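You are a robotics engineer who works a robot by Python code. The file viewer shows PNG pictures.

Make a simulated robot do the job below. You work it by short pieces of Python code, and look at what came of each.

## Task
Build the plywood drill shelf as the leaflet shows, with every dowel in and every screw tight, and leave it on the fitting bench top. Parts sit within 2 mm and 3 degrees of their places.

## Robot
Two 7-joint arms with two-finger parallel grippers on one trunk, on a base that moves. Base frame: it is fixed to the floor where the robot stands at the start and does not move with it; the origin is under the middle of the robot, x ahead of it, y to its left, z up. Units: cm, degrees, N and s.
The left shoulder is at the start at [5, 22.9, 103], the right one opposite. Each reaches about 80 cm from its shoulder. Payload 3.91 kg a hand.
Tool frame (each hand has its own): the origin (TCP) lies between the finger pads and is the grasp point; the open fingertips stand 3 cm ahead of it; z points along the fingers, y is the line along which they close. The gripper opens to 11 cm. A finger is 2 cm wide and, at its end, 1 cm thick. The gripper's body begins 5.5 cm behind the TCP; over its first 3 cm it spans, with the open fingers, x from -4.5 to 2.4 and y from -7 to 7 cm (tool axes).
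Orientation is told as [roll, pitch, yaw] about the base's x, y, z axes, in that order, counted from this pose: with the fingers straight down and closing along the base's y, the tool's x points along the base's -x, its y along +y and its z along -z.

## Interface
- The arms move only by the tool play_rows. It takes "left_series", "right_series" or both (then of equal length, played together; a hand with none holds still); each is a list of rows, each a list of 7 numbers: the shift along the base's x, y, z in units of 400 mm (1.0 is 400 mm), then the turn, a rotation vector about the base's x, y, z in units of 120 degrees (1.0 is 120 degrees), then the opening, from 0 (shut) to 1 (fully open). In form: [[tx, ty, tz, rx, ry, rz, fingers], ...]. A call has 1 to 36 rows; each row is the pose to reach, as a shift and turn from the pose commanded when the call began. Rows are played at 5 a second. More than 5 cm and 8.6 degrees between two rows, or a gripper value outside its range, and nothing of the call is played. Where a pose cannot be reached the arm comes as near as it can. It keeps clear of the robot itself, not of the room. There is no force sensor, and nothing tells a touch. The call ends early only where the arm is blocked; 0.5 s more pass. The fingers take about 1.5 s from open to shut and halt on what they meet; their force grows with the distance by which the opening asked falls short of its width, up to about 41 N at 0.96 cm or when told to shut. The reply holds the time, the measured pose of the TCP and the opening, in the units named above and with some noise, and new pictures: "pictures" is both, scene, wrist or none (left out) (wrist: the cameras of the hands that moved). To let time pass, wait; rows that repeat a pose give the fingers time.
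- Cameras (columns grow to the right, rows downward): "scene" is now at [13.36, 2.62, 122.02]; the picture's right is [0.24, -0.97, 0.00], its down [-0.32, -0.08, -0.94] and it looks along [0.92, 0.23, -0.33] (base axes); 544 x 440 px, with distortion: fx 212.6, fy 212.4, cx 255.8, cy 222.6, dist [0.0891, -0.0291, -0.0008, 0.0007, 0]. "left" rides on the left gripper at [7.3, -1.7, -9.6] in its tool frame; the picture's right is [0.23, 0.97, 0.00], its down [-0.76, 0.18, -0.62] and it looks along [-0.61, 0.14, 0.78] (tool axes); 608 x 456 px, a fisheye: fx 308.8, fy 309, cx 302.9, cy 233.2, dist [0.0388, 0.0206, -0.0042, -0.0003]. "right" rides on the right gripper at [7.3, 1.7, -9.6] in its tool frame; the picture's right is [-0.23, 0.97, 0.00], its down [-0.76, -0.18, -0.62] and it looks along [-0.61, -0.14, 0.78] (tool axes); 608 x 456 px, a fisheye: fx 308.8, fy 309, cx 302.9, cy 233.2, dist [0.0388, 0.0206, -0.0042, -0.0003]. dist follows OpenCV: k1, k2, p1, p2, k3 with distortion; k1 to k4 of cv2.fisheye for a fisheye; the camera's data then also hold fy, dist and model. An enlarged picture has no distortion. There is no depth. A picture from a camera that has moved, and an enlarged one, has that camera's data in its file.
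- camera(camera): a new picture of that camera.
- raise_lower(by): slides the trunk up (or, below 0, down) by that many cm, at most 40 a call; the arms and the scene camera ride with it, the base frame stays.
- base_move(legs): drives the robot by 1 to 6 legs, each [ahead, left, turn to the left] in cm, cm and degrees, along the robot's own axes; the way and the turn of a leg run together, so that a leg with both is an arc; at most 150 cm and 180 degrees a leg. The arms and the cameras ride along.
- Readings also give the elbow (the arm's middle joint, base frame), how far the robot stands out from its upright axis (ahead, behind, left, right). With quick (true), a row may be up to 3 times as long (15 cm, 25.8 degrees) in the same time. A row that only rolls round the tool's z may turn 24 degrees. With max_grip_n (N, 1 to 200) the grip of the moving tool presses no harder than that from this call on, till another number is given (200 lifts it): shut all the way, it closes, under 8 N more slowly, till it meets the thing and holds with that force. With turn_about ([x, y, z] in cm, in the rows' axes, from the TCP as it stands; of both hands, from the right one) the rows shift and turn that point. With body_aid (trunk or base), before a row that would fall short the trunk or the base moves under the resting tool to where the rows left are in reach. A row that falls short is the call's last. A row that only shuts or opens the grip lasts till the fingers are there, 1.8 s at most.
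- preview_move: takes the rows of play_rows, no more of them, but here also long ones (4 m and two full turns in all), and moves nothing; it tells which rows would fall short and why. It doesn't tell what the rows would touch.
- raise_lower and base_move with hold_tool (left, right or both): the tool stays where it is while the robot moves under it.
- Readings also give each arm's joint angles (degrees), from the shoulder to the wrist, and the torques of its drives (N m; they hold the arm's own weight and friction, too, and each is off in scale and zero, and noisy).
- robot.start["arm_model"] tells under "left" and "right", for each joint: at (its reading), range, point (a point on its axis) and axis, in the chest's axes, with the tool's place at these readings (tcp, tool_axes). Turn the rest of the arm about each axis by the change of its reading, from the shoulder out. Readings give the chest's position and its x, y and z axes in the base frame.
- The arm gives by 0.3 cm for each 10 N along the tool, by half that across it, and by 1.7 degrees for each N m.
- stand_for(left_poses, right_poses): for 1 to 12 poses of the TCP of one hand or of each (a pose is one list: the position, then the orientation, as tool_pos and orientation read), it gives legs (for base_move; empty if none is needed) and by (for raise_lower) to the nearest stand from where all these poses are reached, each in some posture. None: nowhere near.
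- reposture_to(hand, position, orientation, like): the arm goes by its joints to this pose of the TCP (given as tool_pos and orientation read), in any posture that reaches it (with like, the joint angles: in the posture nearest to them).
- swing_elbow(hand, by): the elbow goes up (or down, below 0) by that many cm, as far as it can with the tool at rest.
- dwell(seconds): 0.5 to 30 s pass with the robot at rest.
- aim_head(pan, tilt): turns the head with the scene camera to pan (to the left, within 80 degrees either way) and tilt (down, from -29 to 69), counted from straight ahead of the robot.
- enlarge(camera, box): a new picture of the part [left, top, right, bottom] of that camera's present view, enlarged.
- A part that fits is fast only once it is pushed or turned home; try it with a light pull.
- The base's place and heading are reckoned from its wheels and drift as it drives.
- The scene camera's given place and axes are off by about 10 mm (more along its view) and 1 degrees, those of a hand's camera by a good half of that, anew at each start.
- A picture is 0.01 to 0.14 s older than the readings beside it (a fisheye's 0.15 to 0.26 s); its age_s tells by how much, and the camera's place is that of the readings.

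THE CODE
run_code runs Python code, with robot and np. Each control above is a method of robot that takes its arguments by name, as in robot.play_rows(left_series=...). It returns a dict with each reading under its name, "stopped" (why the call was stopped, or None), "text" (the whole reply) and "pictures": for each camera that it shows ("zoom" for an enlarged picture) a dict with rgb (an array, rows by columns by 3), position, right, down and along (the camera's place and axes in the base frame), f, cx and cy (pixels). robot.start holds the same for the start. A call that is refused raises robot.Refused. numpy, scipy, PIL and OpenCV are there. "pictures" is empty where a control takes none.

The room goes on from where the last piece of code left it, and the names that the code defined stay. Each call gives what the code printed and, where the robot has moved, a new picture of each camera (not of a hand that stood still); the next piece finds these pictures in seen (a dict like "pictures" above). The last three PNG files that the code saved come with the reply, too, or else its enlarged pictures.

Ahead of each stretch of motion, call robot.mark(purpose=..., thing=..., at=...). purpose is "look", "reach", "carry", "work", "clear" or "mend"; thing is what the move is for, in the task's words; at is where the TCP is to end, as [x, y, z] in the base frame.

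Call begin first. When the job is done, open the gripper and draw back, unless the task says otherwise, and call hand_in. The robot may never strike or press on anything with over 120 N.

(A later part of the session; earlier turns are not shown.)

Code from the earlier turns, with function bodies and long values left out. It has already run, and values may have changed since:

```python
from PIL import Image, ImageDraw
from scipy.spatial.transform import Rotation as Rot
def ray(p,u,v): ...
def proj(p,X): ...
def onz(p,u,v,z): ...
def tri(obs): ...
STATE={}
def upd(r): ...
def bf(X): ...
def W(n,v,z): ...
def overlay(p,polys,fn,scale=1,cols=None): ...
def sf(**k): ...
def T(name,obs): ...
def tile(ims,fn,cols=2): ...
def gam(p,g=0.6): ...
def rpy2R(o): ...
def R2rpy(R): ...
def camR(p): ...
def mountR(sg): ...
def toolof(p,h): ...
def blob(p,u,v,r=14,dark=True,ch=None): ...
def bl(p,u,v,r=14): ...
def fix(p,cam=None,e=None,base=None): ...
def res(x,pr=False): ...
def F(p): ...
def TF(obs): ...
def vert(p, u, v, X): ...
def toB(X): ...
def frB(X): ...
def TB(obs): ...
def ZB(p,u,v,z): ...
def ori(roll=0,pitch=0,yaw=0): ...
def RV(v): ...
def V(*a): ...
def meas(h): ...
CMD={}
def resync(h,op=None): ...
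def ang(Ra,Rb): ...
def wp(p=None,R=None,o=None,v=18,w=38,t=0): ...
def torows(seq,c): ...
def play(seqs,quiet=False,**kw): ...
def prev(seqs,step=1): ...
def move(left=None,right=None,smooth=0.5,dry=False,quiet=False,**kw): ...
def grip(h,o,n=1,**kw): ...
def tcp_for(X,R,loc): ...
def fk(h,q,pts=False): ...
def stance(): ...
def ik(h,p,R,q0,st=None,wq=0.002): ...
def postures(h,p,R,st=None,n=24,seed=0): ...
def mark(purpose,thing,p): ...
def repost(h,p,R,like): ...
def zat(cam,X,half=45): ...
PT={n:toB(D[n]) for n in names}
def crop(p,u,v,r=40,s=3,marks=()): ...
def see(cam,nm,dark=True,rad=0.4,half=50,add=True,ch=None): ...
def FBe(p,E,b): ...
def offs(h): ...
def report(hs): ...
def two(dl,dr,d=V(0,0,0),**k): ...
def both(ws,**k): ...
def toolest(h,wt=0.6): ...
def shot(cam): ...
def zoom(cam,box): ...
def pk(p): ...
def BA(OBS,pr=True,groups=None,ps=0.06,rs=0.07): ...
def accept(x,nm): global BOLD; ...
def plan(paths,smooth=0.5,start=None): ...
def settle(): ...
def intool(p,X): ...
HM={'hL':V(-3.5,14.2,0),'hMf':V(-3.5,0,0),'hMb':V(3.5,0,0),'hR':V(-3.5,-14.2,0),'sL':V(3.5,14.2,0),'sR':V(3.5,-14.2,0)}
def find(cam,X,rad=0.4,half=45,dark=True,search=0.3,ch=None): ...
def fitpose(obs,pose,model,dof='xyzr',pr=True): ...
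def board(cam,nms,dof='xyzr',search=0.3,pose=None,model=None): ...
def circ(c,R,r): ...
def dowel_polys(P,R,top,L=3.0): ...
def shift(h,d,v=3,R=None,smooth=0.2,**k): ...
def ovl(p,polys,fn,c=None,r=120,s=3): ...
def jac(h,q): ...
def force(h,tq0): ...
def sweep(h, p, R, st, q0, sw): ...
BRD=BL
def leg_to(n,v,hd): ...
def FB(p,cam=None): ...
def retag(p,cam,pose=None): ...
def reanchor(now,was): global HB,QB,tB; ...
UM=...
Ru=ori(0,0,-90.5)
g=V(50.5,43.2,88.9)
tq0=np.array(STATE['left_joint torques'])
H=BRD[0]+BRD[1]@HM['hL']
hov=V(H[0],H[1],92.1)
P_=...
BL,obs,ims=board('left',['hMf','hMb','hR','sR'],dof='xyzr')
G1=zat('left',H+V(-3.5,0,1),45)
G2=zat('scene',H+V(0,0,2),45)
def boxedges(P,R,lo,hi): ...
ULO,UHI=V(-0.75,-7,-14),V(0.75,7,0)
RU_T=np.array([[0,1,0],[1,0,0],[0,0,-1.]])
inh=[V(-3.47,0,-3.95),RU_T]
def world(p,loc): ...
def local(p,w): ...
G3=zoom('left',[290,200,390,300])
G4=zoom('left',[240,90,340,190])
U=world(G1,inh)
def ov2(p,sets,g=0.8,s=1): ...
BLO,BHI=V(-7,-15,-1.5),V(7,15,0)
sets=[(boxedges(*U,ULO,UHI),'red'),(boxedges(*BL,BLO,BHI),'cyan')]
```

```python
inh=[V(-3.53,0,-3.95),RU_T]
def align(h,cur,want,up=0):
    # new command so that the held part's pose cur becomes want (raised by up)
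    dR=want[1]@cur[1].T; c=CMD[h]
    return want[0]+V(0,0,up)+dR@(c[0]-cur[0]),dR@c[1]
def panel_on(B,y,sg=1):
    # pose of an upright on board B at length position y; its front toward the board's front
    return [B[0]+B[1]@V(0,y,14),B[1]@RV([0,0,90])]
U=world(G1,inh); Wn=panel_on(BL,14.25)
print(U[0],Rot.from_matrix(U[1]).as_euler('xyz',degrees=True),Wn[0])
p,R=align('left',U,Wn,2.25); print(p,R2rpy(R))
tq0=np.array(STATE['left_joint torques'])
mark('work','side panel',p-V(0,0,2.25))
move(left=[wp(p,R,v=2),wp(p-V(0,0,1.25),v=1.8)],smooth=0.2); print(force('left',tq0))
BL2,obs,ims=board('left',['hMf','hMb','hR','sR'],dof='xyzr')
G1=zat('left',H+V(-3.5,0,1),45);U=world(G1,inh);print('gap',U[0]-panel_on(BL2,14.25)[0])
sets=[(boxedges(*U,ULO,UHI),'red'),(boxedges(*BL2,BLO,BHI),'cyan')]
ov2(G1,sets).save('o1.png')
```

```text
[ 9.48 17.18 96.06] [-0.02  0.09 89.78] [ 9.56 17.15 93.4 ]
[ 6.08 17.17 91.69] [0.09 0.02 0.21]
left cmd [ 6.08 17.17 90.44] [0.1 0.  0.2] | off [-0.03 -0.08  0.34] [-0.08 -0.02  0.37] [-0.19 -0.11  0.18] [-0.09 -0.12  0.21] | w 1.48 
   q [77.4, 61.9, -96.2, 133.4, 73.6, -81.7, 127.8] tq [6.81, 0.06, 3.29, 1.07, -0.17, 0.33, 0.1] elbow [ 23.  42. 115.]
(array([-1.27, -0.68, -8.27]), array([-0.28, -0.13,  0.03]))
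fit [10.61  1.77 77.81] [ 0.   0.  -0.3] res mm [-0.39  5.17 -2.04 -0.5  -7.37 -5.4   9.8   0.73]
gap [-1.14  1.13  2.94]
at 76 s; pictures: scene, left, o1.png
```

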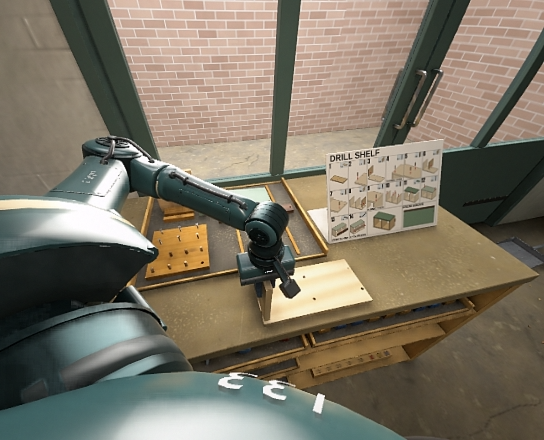

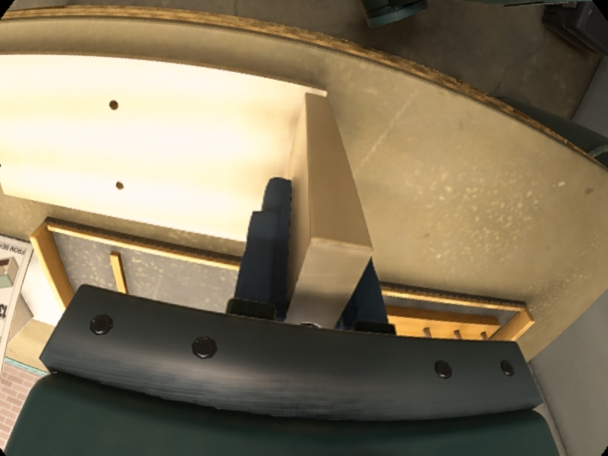

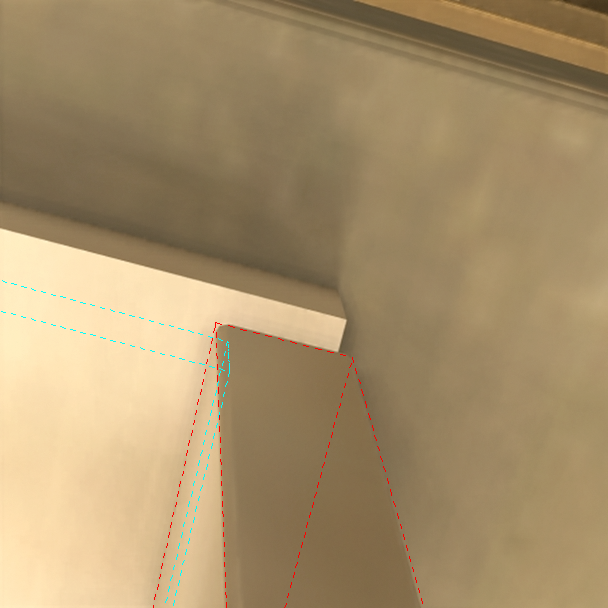

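```python
def chk(nms=('hMf','hMb'),y=14.25,dof='xyzr'):
    global BL2,G1,U
    BL2,obs,ims=board('left',list(nms),dof=dof,pose=BL)
    G1=zat('left',BL2[0]+BL2[1]@V(-7,y,1),45);U=world(G1,inh);Wn=panel_on(BL2,y);print('gap',U[0]-Wn[0],Rot.from_matrix(U[1]@Wn[1].T).as_rotvec(degrees=True))
    return ov2(G1,[(boxedges(*U,ULO,UHI),'red'),(boxedges(*BL2,BLO,BHI),'cyan')])
shift('left',V(0,0,-2.1),v=2); print(force('left',tq0))
i1=chk();G2=zat('scene',H+V(-3,0,1),45)
tile([i1,G2],'o1.png')
```

```text
left cmd [ 6.08 17.17 88.34] [0.1 0.  0.2] | off [-0.15 -0.06  1.39] [ 0.01 -0.08  1.42] [-0.05 -0.14  0.22] [-0.09 -0.32  0.11] | w 1.48 
   q [75.8, 61.3, -96.8, 132.5, 71.7, -80.9, 127.8] tq [-0.26, -0.84, -0.51, -0.98, -0.5, 1.54, -0.07] elbow [ 22.  41. 114.]
(array([ -2.46,  -5.02, -32.45]), array([-0.59,  0.13, -0.14]))
fit [ 9.52  2.84 79.32] [0.   0.   0.12] res mm [ 0.  0. -0. -0.]
gap [0.03 0.03 0.38] [ 0.02 -0.18  0.27]
at 78 s; pictures: scene, left, o1.png
```

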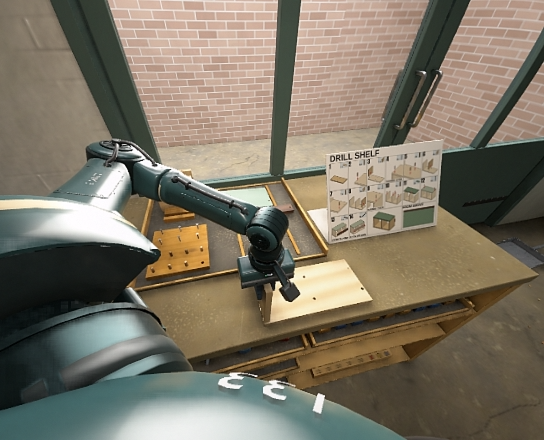

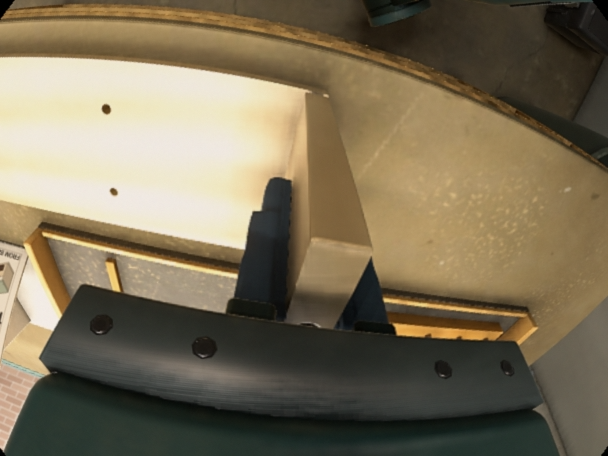

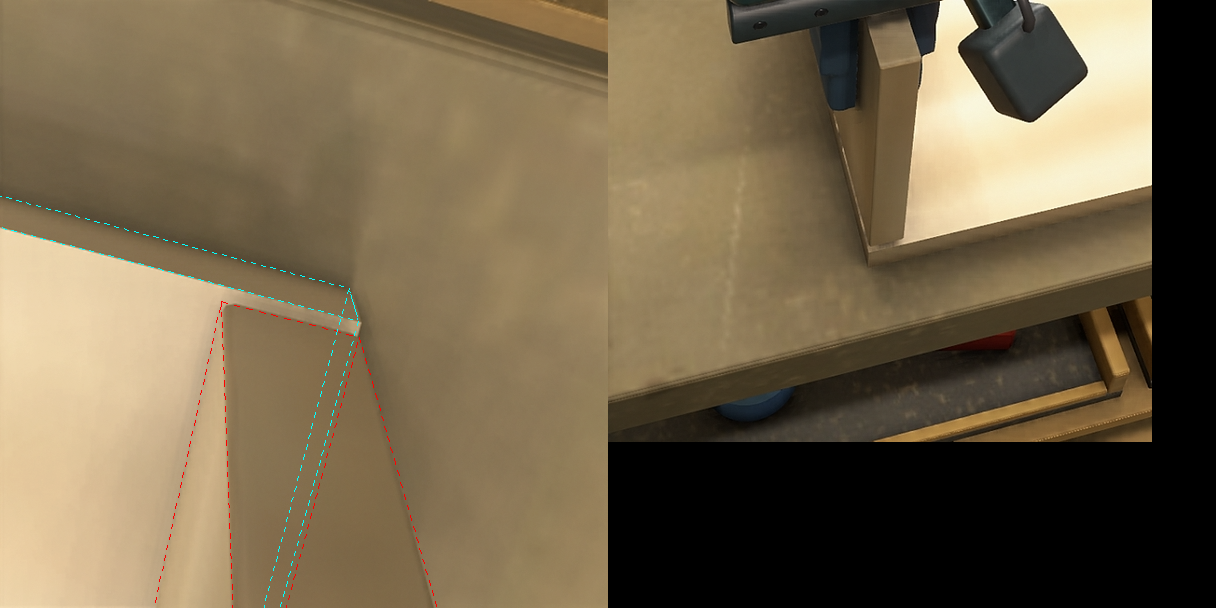

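```python
shift('left',V(0,0,-1.2),v=2); print(force('left',tq0))
i1=chk();G2=zat('scene',H+V(-3,0,1),45)
G3=zoom('left',[290,200,390,300])
tile([i1,G2,ov2(G3,[(boxedges(*U,ULO,UHI),'red')])],'o1.png',3)
```

```text
left cmd [ 6.08 17.17 87.14] [0.1 0.  0.2] | off [-0.09 -0.08  1.38] [-0.09 -0.03  1.48] [-0.22 -0.4   0.11] [-0.19 -0.52  0.01] | w 1.48 
   q [74.2, 60.9, -97.5, 131.7, 69.6, -79.7, 127.9] tq [-0.29, -0.05, -0.98, -0.87, -0.46, 1.16, -0.01] elbow [ 22.  42. 114.]
(array([ -2.26,  -1.72, -31.84]), array([-0.9 , -0.04, -0.08]))
fit [ 9.53  2.88 79.42] [ 0.    0.   -0.01] res mm [-0.  0.  0.  0.]
gap [-0.05  0.01 -0.88] [-0.12 -0.42  0.29]
at 79 s; pictures: scene, left, o1.png
```

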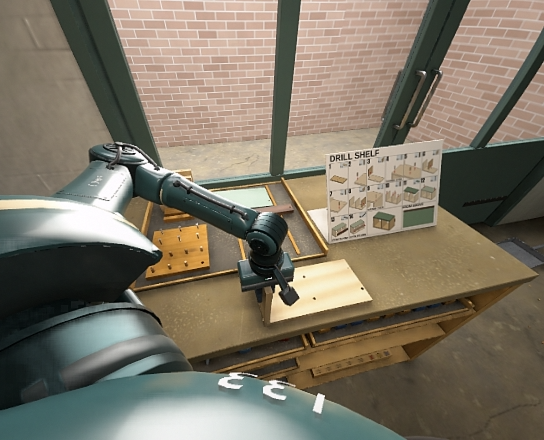

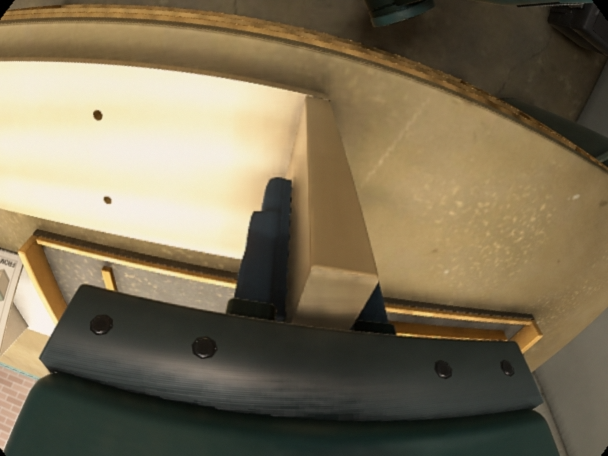

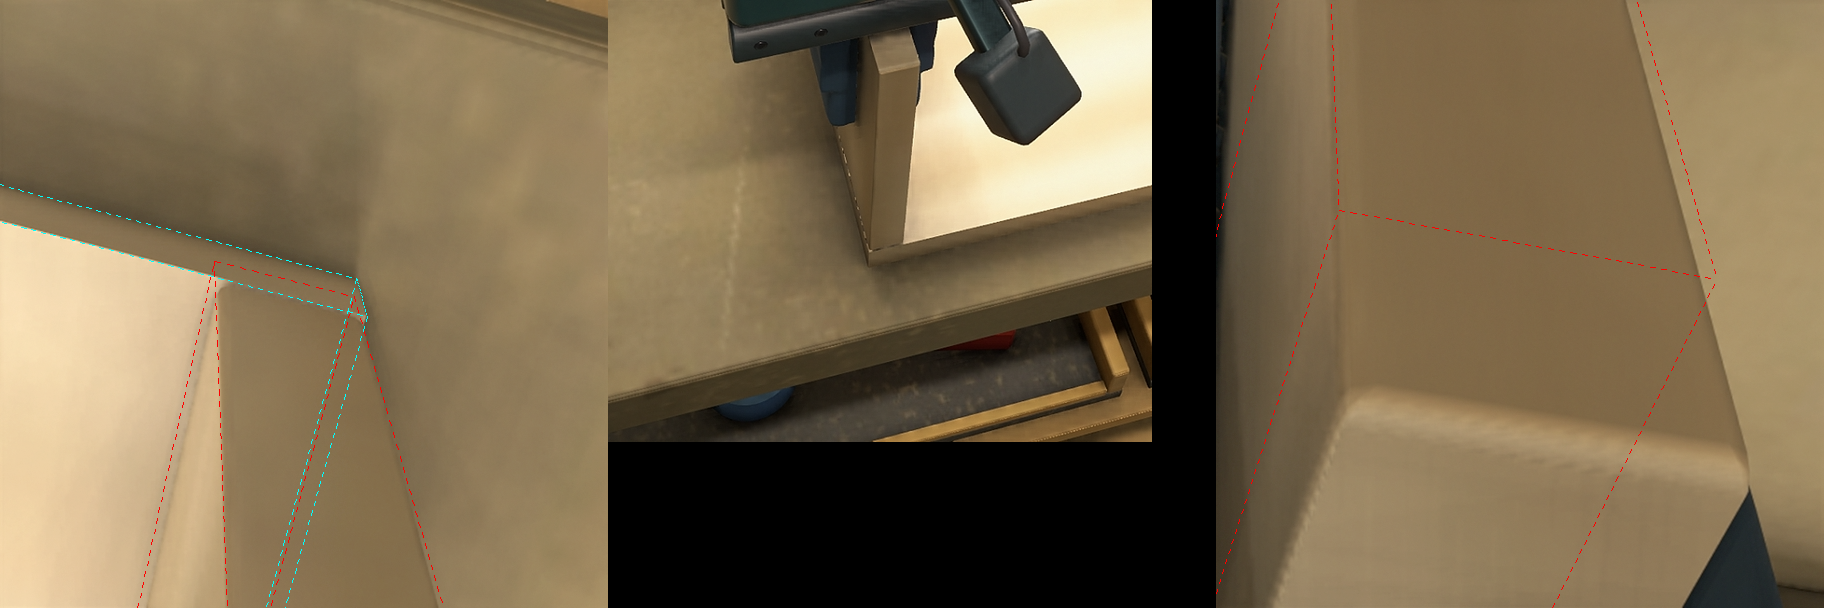

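```python
shift('left',V(0,0,-1.45),v=2); print(force('left',tq0))
inh=[V(-3.53,0,-5.5),RU_T]
i1=chk();G2=zat('scene',H+V(-3,0,1),45)
G3=zoom('left',[290,240,390,340])
tile([i1,G2,ov2(G3,[(boxedges(*U,ULO,UHI),'red')])],'o1.png',3)
```

```text
left cmd [ 6.08 17.17 85.69] [0.1 0.  0.2] | off [-0.04  0.05  2.3 ] [-0.1  -0.01  2.33] [-0.07 -0.19  0.02] [-0.09 -0.42  0.01] | w 1.48 
   q [73.2, 60.5, -97.7, 130.8, 68.8, -79.0, 127.5] tq [-6.82, -0.86, -3.51, -2.73, -0.84, 2.17, -0.13] elbow [ 23.  41. 113.]
(array([ -3.56,  -5.41, -51.29]), array([-1.22,  0.06, -0.19]))
fit [ 9.59  2.93 79.43] [0.   0.   0.12] res mm [-0.  0. -0. -0.]
gap [-0.05  0.02  0.08] [ 0.01 -0.25  0.11]
at 80 s; pictures: scene, left, o1.png
```

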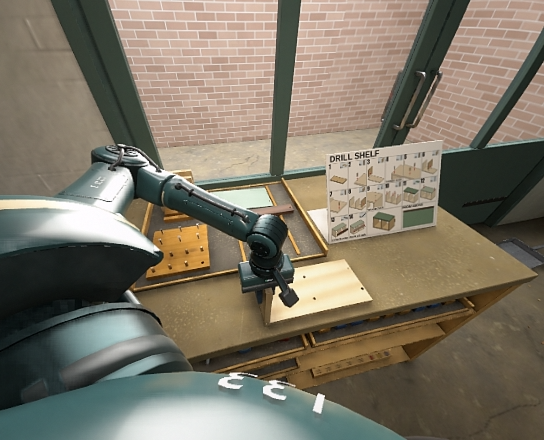

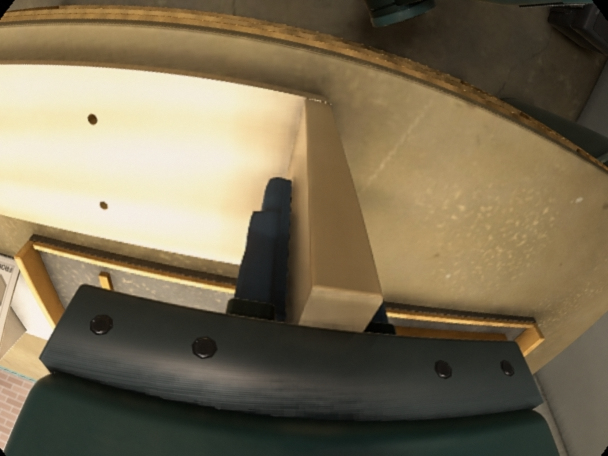

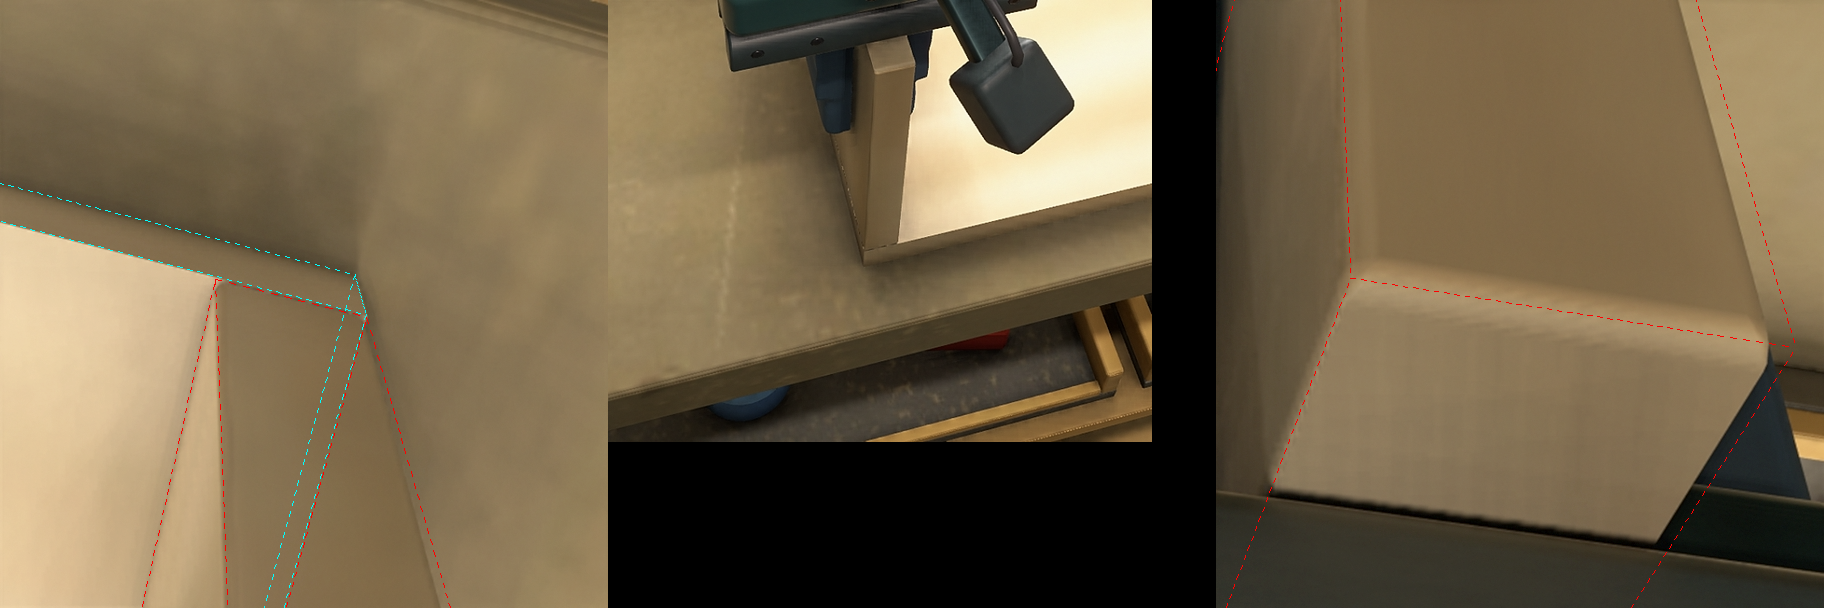

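```python
mark('work','side panel',V(6.0,17.17,89.6))
move(left=[wp(V(6.03,17.18,88.0),v=4),wp(V(6.03,17.18,89.6),v=3)],smooth=0.3); print(force('left',tq0))
settle()
Bq=[BL[0]+V(0,0,1.0),BL[1]]
Bq,obs,ims=board('left',['hMf','hMb'],dof='xyz',pose=Bq,search=0.8)
G1=zat('left',H+V(-3.5,0,2),45);G2=zat('scene',V(6,3,80),90)
tile([G1,G2],'o1.png')
```

```text
left cmd [ 6.03 17.18 89.6 ] [0.1 0.  0.2] | off [-0.03  0.    0.02] [ 0.06 -0.02  0.04] [0.18 0.05 0.14] [0.21 0.08 0.11] | w 1.48 
   q [76.9, 61.4, -97.7, 132.7, 72.4, -80.5, 127.9] tq [11.1, 0.55, 5.64, 1.76, -0.43, 0.55, 0.02] elbow [ 23.  42. 114.]
(array([ 0.11, -0.34,  2.21]), array([-0.66,  0.05, -0.05]))
fit [ 9.59  2.98 80.86] [ 0.    0.   -0.01] res mm [ 0.19 -0.05 -0.19  0.05]
at 82 s; pictures: scene, right, left, o1.png
```

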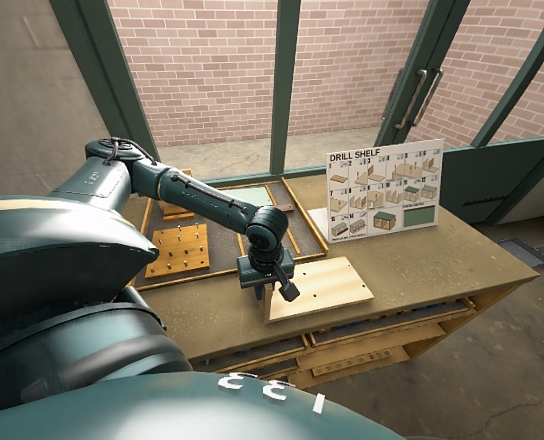

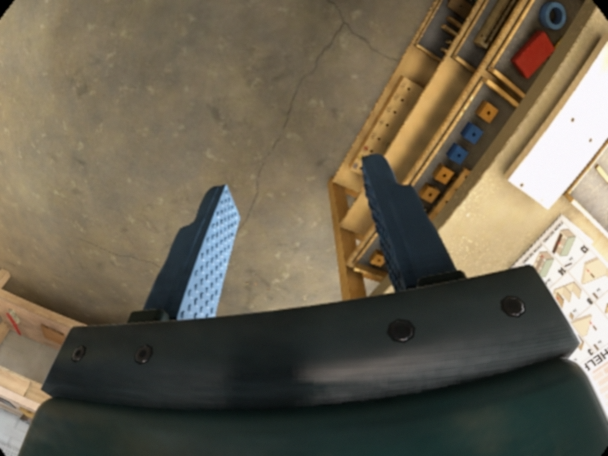

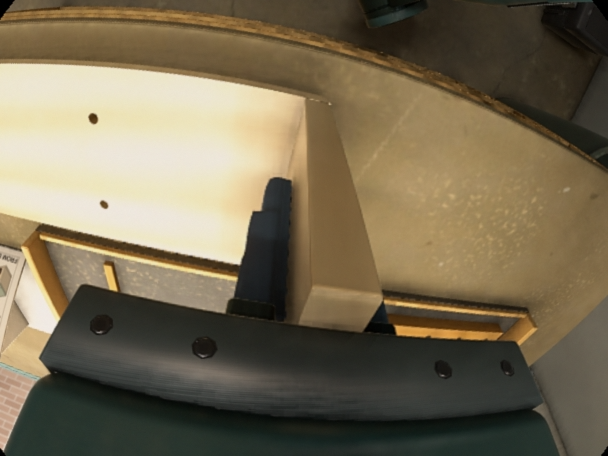

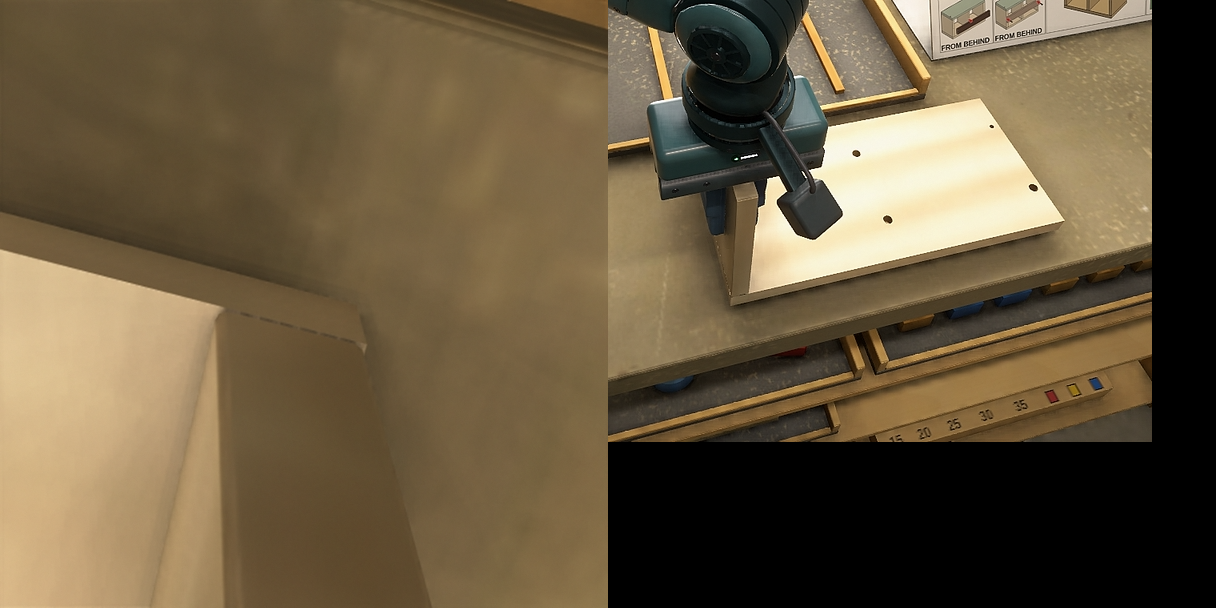

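```python
RH=np.array([[0,0,1],[0,-1,0],[1,0,0.]])
print(stance())
for nm_,p,R in [('side',V(6.5,-11.3,83.3),RH),('divider',V(6.5,3,83.3),RH),('pre',V(-5,-11.3,84),RH),('div high',V(6.5,3,101),RH)]:
    print(nm_); postures('right',p,R,n=16)
print(CMD['right'][0],R2rpy(CMD['right'][1]),STATE['right_joint angles'])
```

```text
[-29.71  29.97 118.42 -54.33]
side
  m40 [  54.   17. -101.   65. -109.  -33.   -6.] [-37. -11. 100.]
  m40 [  54.   17. -103.   65. -107.  -34.   -7.] [-37. -11. 100.]
  m40 [  56.   17. -105.   65. -105.  -35.   -7.] [-37. -12. 101.]
  m31 [  31.   13.  -57.   65.   -7.   20. -141.] [-40.  -4.  93.]
  m26 [  21.    3.  -33.   65.  -58.   27. -110.] [-39.   2.  90.]
  m22 [  18.   -1.  -25.   65.  -70.   32. -106.] [-38.   4.  90.]
  m14 [  36.   16.  -68.   65.   18.   20. -158.] [-40.  -6.  94.]
  m13 [  16.  -10.  -10.   65.  -87.   41. -103.] [-35.   8.  90.]
  m11 [  15.  -12.   -8.   65.  -90.   43. -102.] [-34.   8.  90.]
  m11 [  15.  -12.   -6.   65.  -91.   44. -102.] [-34.   9.  90.]
divider
  m37 [ 37.  14. -90.  81. -90. -27. -47.] [-39.  -6.  94.]
  m37 [ 39.  14. -92.  81. -88. -29. -47.] [-39.  -6.  95.]
  m37 [ 41.  14. -95.  81. -86. -31. -47.] [-38.  -7.  95.]
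  m36 [  29.   13.  -79.   81. -100.  -20.  -46.] [-41.  -3.  92.]
  m36 [  47.   13. -103.   81.  -80.  -37.  -46.] [-37.  -8.  97.]
  m27 [  10.    4.  -50.   81.  -39.    8. -131.] [-42.   7.  88.]
  m23 [   6.    0.  -43.   81.  -64.   13. -112.] [-42.   9.  88.]
  m12 [  -1.  -11.  -28.   81.  -89.   26. -102.] [-39.  16.  88.]
  m12 [  -2.  -11.  -27.   81.  -90.   27. -102.] [-39.  16.  88.]
  m0 [  15.    8.  -58.   81. -164.   -7.    1.] [-42.   4.  89.]
pre
  m50 [  47.   38.  -97.   87. -113.  -33.  -11.] [-49. -13. 101.]
  m47 [  50.   38. -100.   87. -110.  -35.  -13.] [-48. -13. 102.]
  m44 [   8.   21.  -32.   87.  -54.   27. -106.] [-50.   2.  90.]
  m44 [  52.   38. -103.   87. -107.  -36.  -14.] [-48. -14. 102.]
  m37 [  56.   37. -110.   87. -102.  -40.  -15.] [-47. -15. 103.]
  m34 [  3.  11. -19.  87. -73.  36. -97.] [-48.   7.  88.]
  m28 [  1.   5. -12.  87. -81.  42. -94.] [-46.   9.  88.]
  m25 [  1.   2.  -9.  87. -85.  46. -94.] [-45.  10.  87.]
  m23 [  0.   0.  -6.  87. -87.  48. -94.] [-44.  11.  87.]
  m0 [ 42.  38. -89.  87.  60.  29. 172.] [-50. -12. 100.]
div high
  m34 [  75.   17. -109.  110.  -38.  -46.  -67.] [-35. -15. 110.]
  m34 [ 63.  20. -96. 110. -36. -39. -81.] [-37. -14. 105.]
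  m31 [  31.   14.  -62.  110.   -6.  -25. -141.] [-40.  -4.  93.]
  m29 [  84.   13. -118.  110.  -38.  -52.  -57.] [-32. -15. 115.]
  m9 [   2.  -14.  -32.  110. -144.   38.  -41.] [-37.  15.  89.]
  m8 [  13.    0.  -44.  110. -156.   29.  -12.] [-40.   6.  89.]
  m5 [  15.    3.  -46.  110. -159.   28.   -6.] [-40.   5.  89.]
  m4 [ 13.   1. -44. 110.  24. -29. 168.] [-40.   6.  89.]
  m3 [  -2.  -20.  -27.  110. -142.   43.  -51.] [-35.  19.  90.]
  m2 [  -2.  -21.  -27.  110. -142.   44.  -51.] [-35.  19.  90.]
[-34.95 -13.69 112.04] [  0.18   0.05 -53.14] [123.7, 74.0, -99.7, 126.5, -68.8, 102.4, -127.2]
at 82 s; pictures: none, as the robot has not moved
```

```python
rel=V(6.03,17.18,0)-V(9.57,2.92,0)
def yawpose(c,a,z): return wp(V(c[0],c[1],z)+RV([0,0,a])@rel,ori(0,0,0.2+a),w=40)
P_=[wp(V(6.03,17.18,93.2),v=8)]+[yawpose((9.57+(8.3-9.57)*s-2.5*np.sin(np.pi*s),2.92+0.6*s),-180*s,93.6) for s in np.linspace(0,1,9)[1:]]
end=P_[-1]['p'].copy(); end[2]=88.0
P_+=[wp(end+V(0,0,1.2),v=7),wp(end,v=2.5)]
mark('carry','drill shelf',end)
move(left=P_,dry=True)
move(left=P_); print(force('left',tq0))
```

```text
34 rows: left hand would fall short: row 29, 30, 31, 32, 33, 34 (row 29: the arm would meet the robot's body; short by 0.2 cm and 66.0 degrees; another posture of the arm reaches the last pose; with body_aid the robot looks for a place from which the rows are in reach)
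left cmd [ 11.84 -10.74  88.  ] [   0.     0.  -179.8] | off [ 0.05 -0.23  0.09] [-0.01 -0.15  0.03] [0.31 0.23 0.03] [ 0.3   0.4  -0.08] | w 1.48 
   q [79.2, 14.5, -93.6, 57.2, 84.9, -79.3, -82.1] tq [21.15, -1.33, 4.58, 1.29, 0.2, -0.35, 0.08] elbow [ 14.  18. 113.]
(array([ 0.53, -3.04, 13.02]), array([0.94, 0.05, 0.01]))
at 91 s; pictures: scene, left
```

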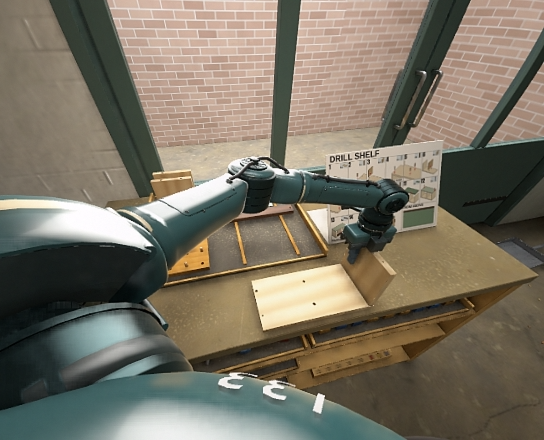

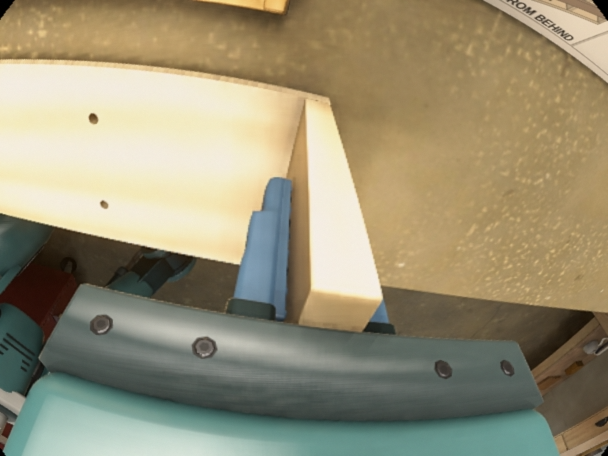

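```python
def play(seqs,quiet=False,check=True,**kw):
    hs=list(seqs); N=len(seqs[hs[0]]); i=0
    nch=int(np.ceil(N/36)); sz=int(np.ceil(N/nch))
    while i<N:
        j=min(N,i+sz)
        for k in range(i,j):
            if max(ang(CMD[h][1],seqs[h][k][1]) for h in hs)>172: j=max(k,i+1); break
        rows={h+'_series':torows(seqs[h][i:j],CMD[h]) for h in hs}
        if check and j-i>2:
            t=robot.preview_move(**rows)['text']
            if 'fall short' in t: print('PREVIEW',i,j,t); raise RuntimeError('preview')
        r=upd(robot.play_rows(**rows,**kw))
        for h in hs: CMD[h]=list(seqs[h][j-1])
        if r['stopped']:
            print('STOPPED',r['stopped']); print(r['text'].split('\n')[-1])
            for h in hs: resync(h)
            report(hs); raise RuntimeError('stopped')
        i=j
    if not quiet: report(hs)
    return r
BRD=[V(8.3,3.4,79.4),RV([0,0,180])]
BRD,obs,ims=board('left',['hMf','hMb'],dof='xyzr')
c=CMD['left'][0].copy()
mark('clear','drill shelf',c+V(0,0,10))
sp=PT['s5']+V(0.15,-0.05,0)
hov=sp+V(0,0,5)
move(left=[wp(c+V(0,-0.15,0.1),o=3.4,t=0.5),wp(c+V(0,-0.15,10.5),v=14)],smooth=0.3,quiet=True)
mark('reach','screw',sp+V(0,0,2.3))
move(left=[wp(V(22,14,99),ori(0,0,-110),o=2.4),wp(V(36,40,94),ori(0,0,-25)),wp(hov,ori(0,0,0),v=10)])
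settle()
S1=zat('left',sp,45)
```

```text
fit [ 8.3   3.47 79.41] [  0.     0.   179.91] res mm [ 0. -0.  0. -0.]
left cmd [40.31 45.05 87.67] [ 0.  0. -0.] | off [ 0.09 -0.05 -0.03] [0.03 0.   0.03] [-0.1  -0.3  -0.13] [-0.1  -0.3  -0.08] | w 2.38 
   q [77.7, 96.1, -102.5, 76.9, 97.3, -65.9, 33.4] tq [3.69, 2.4, 4.78, -0.28, -0.04, 0.06, 0.04] elbow [ 16.  59. 118.]
at 100 s; pictures: scene, left, 525_zoom.png, 529_zoom.png, 541_zoom.png
```

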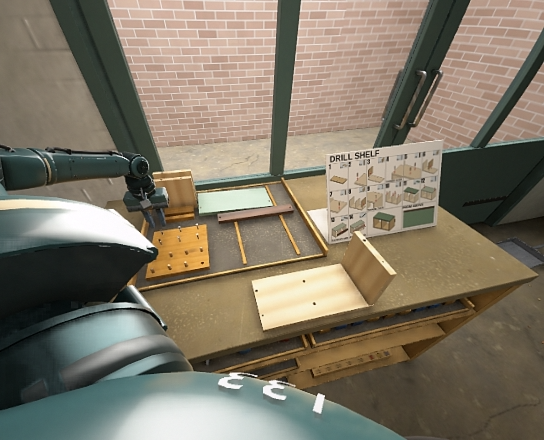

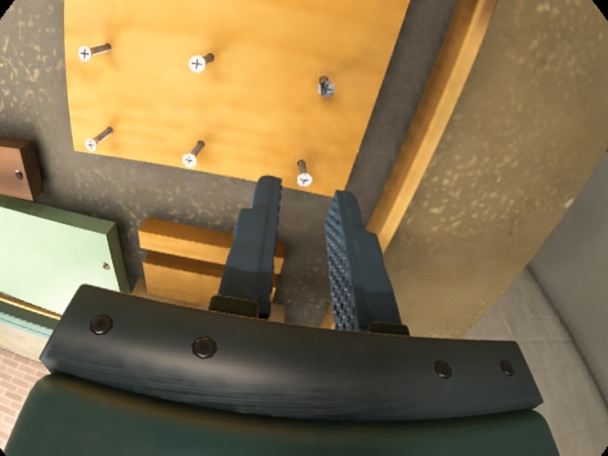

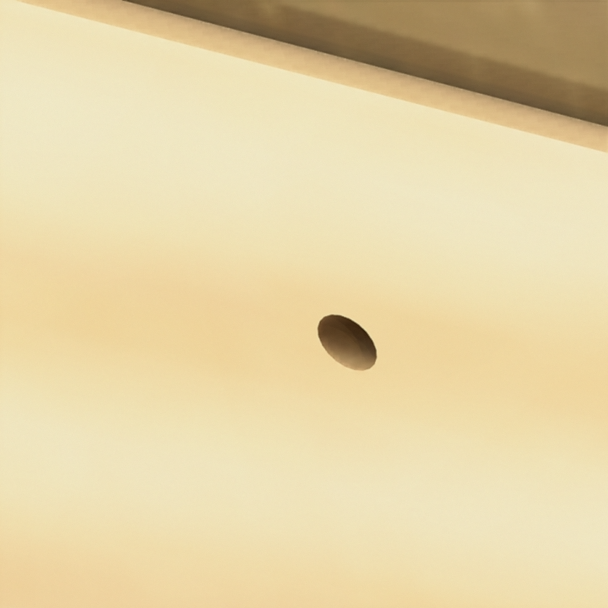

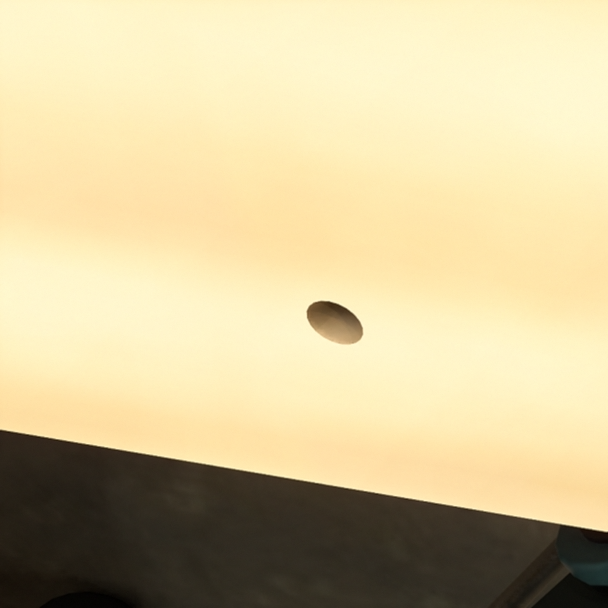

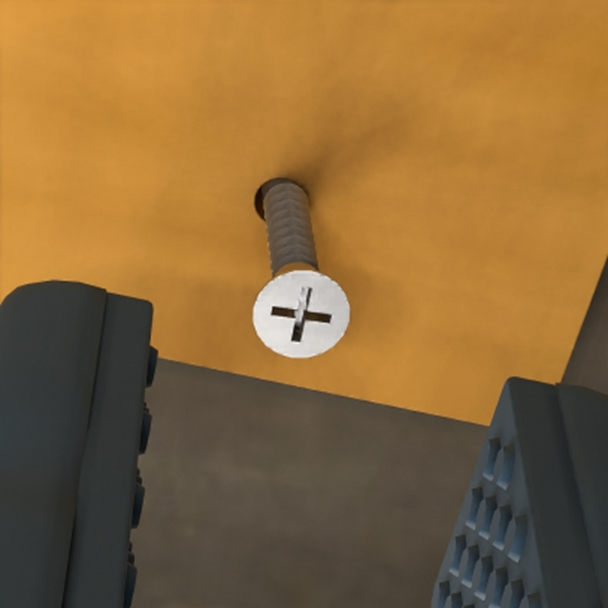

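```python
Sd=BRD[0]+BRD[1]@V(0,14.25,0); print('side at',Sd)
RHs=RV([0,0,-0.09])@RH
pre=V(-6,Sd[1],85)
q1,e,el=ik('right',pre,RHs,V(50,38,-100,87,-110,-35,-13)); print(q1,e,el)
st=stance();Q=RV([0,0,st[3]]);q0=np.array(STATE['right_joint angles'])
for s in np.linspace(0,1,7):
    X,R,P=fk('right',q0+s*(q1-q0),True); print(Q@X+st[:3],Q@(X+3*R[:,2])+st[:3],(Q@P[3]+st[:3]).round(0))
for z in (83,86,89,92):
    for v in (-10.8,-6):
        print(z,v,ik('right',V(6.5,v,z),RHs,V(54,17,-101,65,-109,-33,-6))[0].round(0))
```

```text
side at [  8.27 -10.78  79.41]
[  49.22   40.1   -99.7    90.28 -108.8   -33.96  -14.93] 0.00017258855615705766 [-49.52 -13.35 102.19]
[-34.88 -13.66 112.14] [-34.87 -13.65 109.14] [-64. -12. 124.]
[-26.29 -16.39 107.48] [-25.5  -16.27 104.59] [-61. -14. 123.]
[-18.62 -18.4  102.5 ] [-17.13 -18.25  99.91] [-58. -16. 121.]
[-12.39 -19.13  97.42] [-10.28 -19.    95.29] [-55. -17. 117.]
[ -8.01 -18.17  92.56] [ -5.43 -18.06  91.04] [-53. -17. 113.]
[ -5.8  -15.33  88.31] [ -2.91 -15.26  87.51] [-51. -16. 107.]
[ -6.   -10.78  85.  ] [ -3.   -10.79  85.  ] [-50. -13. 102.]
83 -10.8 [  53.   17. -101.   64. -109.  -33.   -7.]
83 -6 [  48.   17.  -96.   71. -103.  -30.  -20.]
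86 -10.8 [  54.   20.  -98.   71. -105.  -29.  -12.]
86 -6 [ 49.  19. -94.  78. -96. -27. -28.]
89 -10.8 [  55.   23.  -94.   77. -100.  -24.  -18.]
89 -6 [ 53.  22. -96.  84. -85. -26. -36.]
92 -10.8 [ 57.  25. -93.  83. -93. -21. -25.]
92 -6 [  61.   23. -102.   89.  -73.  -30.  -41.]
at 100 s; pictures: none, as the robot has not moved
```

```python
mark('reach','side panel',V(6.5,Sd[1],83.3))
pre=V(-6,Sd[1],84.5)
q1,e,el=ik('right',pre,RHs,q1)
repost('right',pre,RHs,q1); settle()
RS=shot('right')
def part(B,loc,Rl=np.eye(3)): return [B[0]+B[1]@np.array(loc,float),B[1]@Rl]
S1p=panel_on(BRD,14.25)
sets=[(boxedges(*S1p,ULO,UHI),'red'),(boxedges(*BRD,BLO,BHI),'cyan')]
G1=zat('right',V(1.3,Sd[1],80),50);G2=zat('right',V(1.3,Sd[1],86.5),50)
tile([ov2(G1,sets),ov2(G2,sets)],'o1.png')
```

```text
code64:5: UserWarning: Gimbal lock detected. Setting third angle to zero since it is not possible to uniquely determine all angles.
  repost('right',pre,RHs,q1); settle()
code24:7: UserWarning: Gimbal lock detected. Setting third angle to zero since it is not possible to uniquely determine all angles.
  CMD[h]=[np.array(p,float),R,CMD[h][2]]; report([h]); return r
right cmd [ -6.   -10.78  84.5 ] [-179.9   90.     0. ] | off [-0.19  0.23 -0.09] [0.1  0.02 0.08] [-0.11 -0.05  0.15] [-0.2  -0.01  0.11] | w 6.02 
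   q [48.6, 39.6, -99.6, 89.2, -110.0, -34.4, -14.3] tq [12.59, 3.7, 6.06, 3.45, -0.16, -1.01, 0.14] elbow [-50. -13. 102.]
at 104 s; pictures: scene, right, o1.png
```

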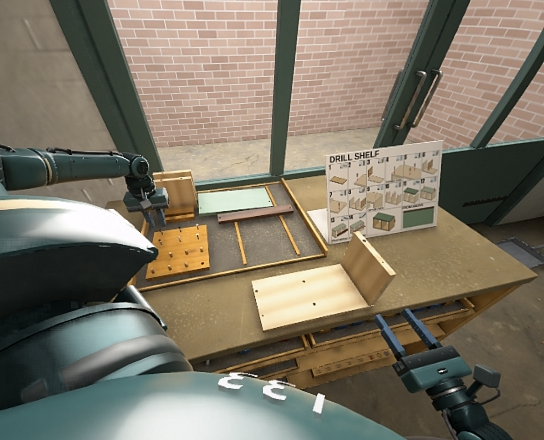

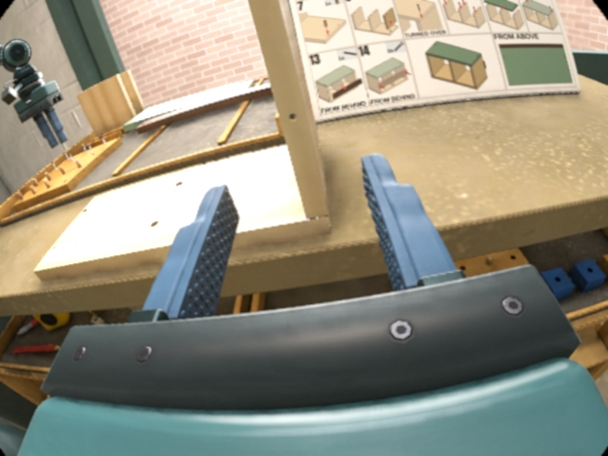

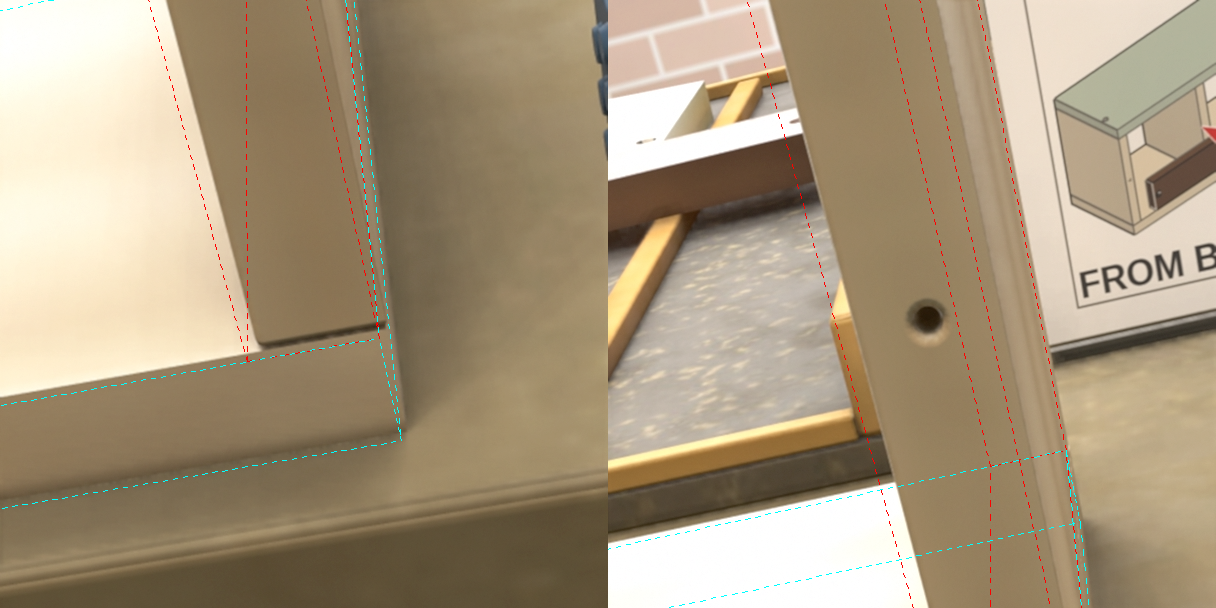

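```python
import warnings; warnings.filterwarnings('ignore')
g=V(6.65,-10.88,83.4)
mark('reach','side panel',g)
move(right=[wp(V(-1,-10.88,83.5),o=4,v=12),wp(g,v=7)],smooth=0.4,quiet=True)
grip('right',0,max_grip_n=200)
tqr=np.array(STATE['right_joint torques'])
RG=shot('right'); inR=local(RG,BRD); print(inR)
mark('carry','drill shelf',V(6.65,-8,87.9))
move(right=[wp(g+V(0,0,2),RV([2,0,0])@RHs,v=4)],smooth=0.3); print(force('right',tqr))
```

```text
right cmd [  6.65 -10.88  83.4 ] [-179.9   90.     0. ] | off [-0.17  0.16  0.07] [-0.14  0.05 -0.  ] [ 0.14 -0.15  0.17] [ 0.04 -0.09  0.01] | w 1.44 
   q [52.1, 16.9, -99.1, 64.1, -110.5, -32.1, -6.2] tq [14.2, 0.34, 5.8, 3.82, -0.15, -1.01, 0.09] elbow [-38. -11. 100.]
[array([ -4.04, -14.28,   1.73]), array([[ 0.,  0.,  1.],
       [-0.,  1., -0.],
       [-1., -0.,  0.]])]
right cmd [  6.65 -10.88  85.4 ] [-89.9  88.   90. ] | off [ 0.08  0.06 -0.13] [ 0.12  0.01 -0.02] [-0.16  0.01  0.1 ] [-0.2  -0.02 -0.09] | w 1.46 
   q [53.0, 18.9, -97.1, 68.6, -108.2, -29.1, -7.5] tq [17.93, -0.23, 8.73, 5.0, 0.45, -2.31, 0.61] elbow [-38. -11. 100.]
(array([-0.43, -0.83,  7.72]), array([ 0.52,  0.22, -0.26]))
at 109 s; pictures: scene, right
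```

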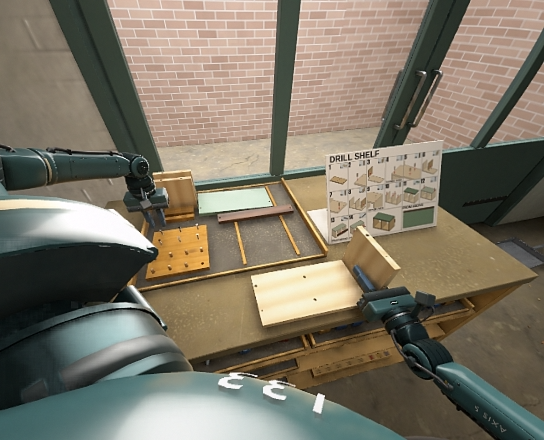

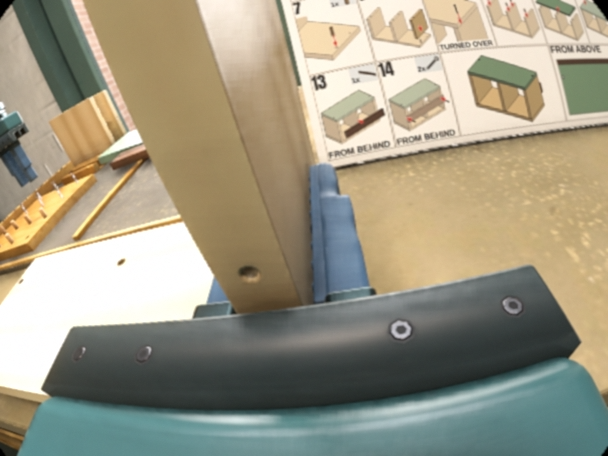

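```python
def rollp(a,p,R=None,**k): return wp(p,RV([a,0,0])@(RHs if R is None else R),**k)
P_=[rollp(60,V(6.65,-10,88),w=36),rollp(120,V(6.65,-9,90),w=36),rollp(170,V(6.65,-8,89.6),w=36),rollp(180,V(6.65,-8,88.8),w=18),wp(V(6.65,-8,87.8),v=2.5)]
move(right=P_,smooth=0.6); print(force('right',tqr))
settle()
RG=shot('right'); FL=world(RG,inR); print(FL[0],Rot.from_matrix(FL[1]).as_euler('xyz',degrees=True))
hole=FL[0]+FL[1]@V(3.5,14.25,-1.5); print(hole)
G1=zat('scene',hole,45);G2=zat('scene',hole+V(0,0,-10),60)
sets=[(boxedges(*panel_on(FL,14.25),ULO,UHI),'red'),(boxedges(*FL,BLO,BHI),'cyan')]
def panel_on(B,y): return [B[0]+B[1]@V(0,y,14),B[1]@RV([0,0,90])]
sets=[(boxedges(*panel_on(FL,14.25),ULO,UHI),'red'),(boxedges(*FL,BLO,BHI),'cyan')]
tile([ov2(G1,sets),ov2(G2,sets)],'o1.png')
```

```text
right cmd [ 6.65 -8.   87.8 ] [  0.1 -90.    0. ] | off [0.   0.13 0.2 ] [0.05 0.01 0.37] [-0.   -0.05 -0.05] [-0.07 -0.07 -0.07] | w 1.46 
   q [54.2, 21.0, -97.2, 78.9, -92.8, -27.1, 154.0] tq [14.67, 0.68, 5.73, 2.75, -0.65, -0.69, -0.25] elbow [-39. -12. 101.]
(array([ 2.79, -2.84, -2.29]), array([-0.36, -0.25,  0.87]))
[  8.42 -22.18  92.14] [-179.82    0.17 -179.81]
[ 4.87 -7.94 93.59]
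at 116 s; pictures: scene, right, o1.png
```

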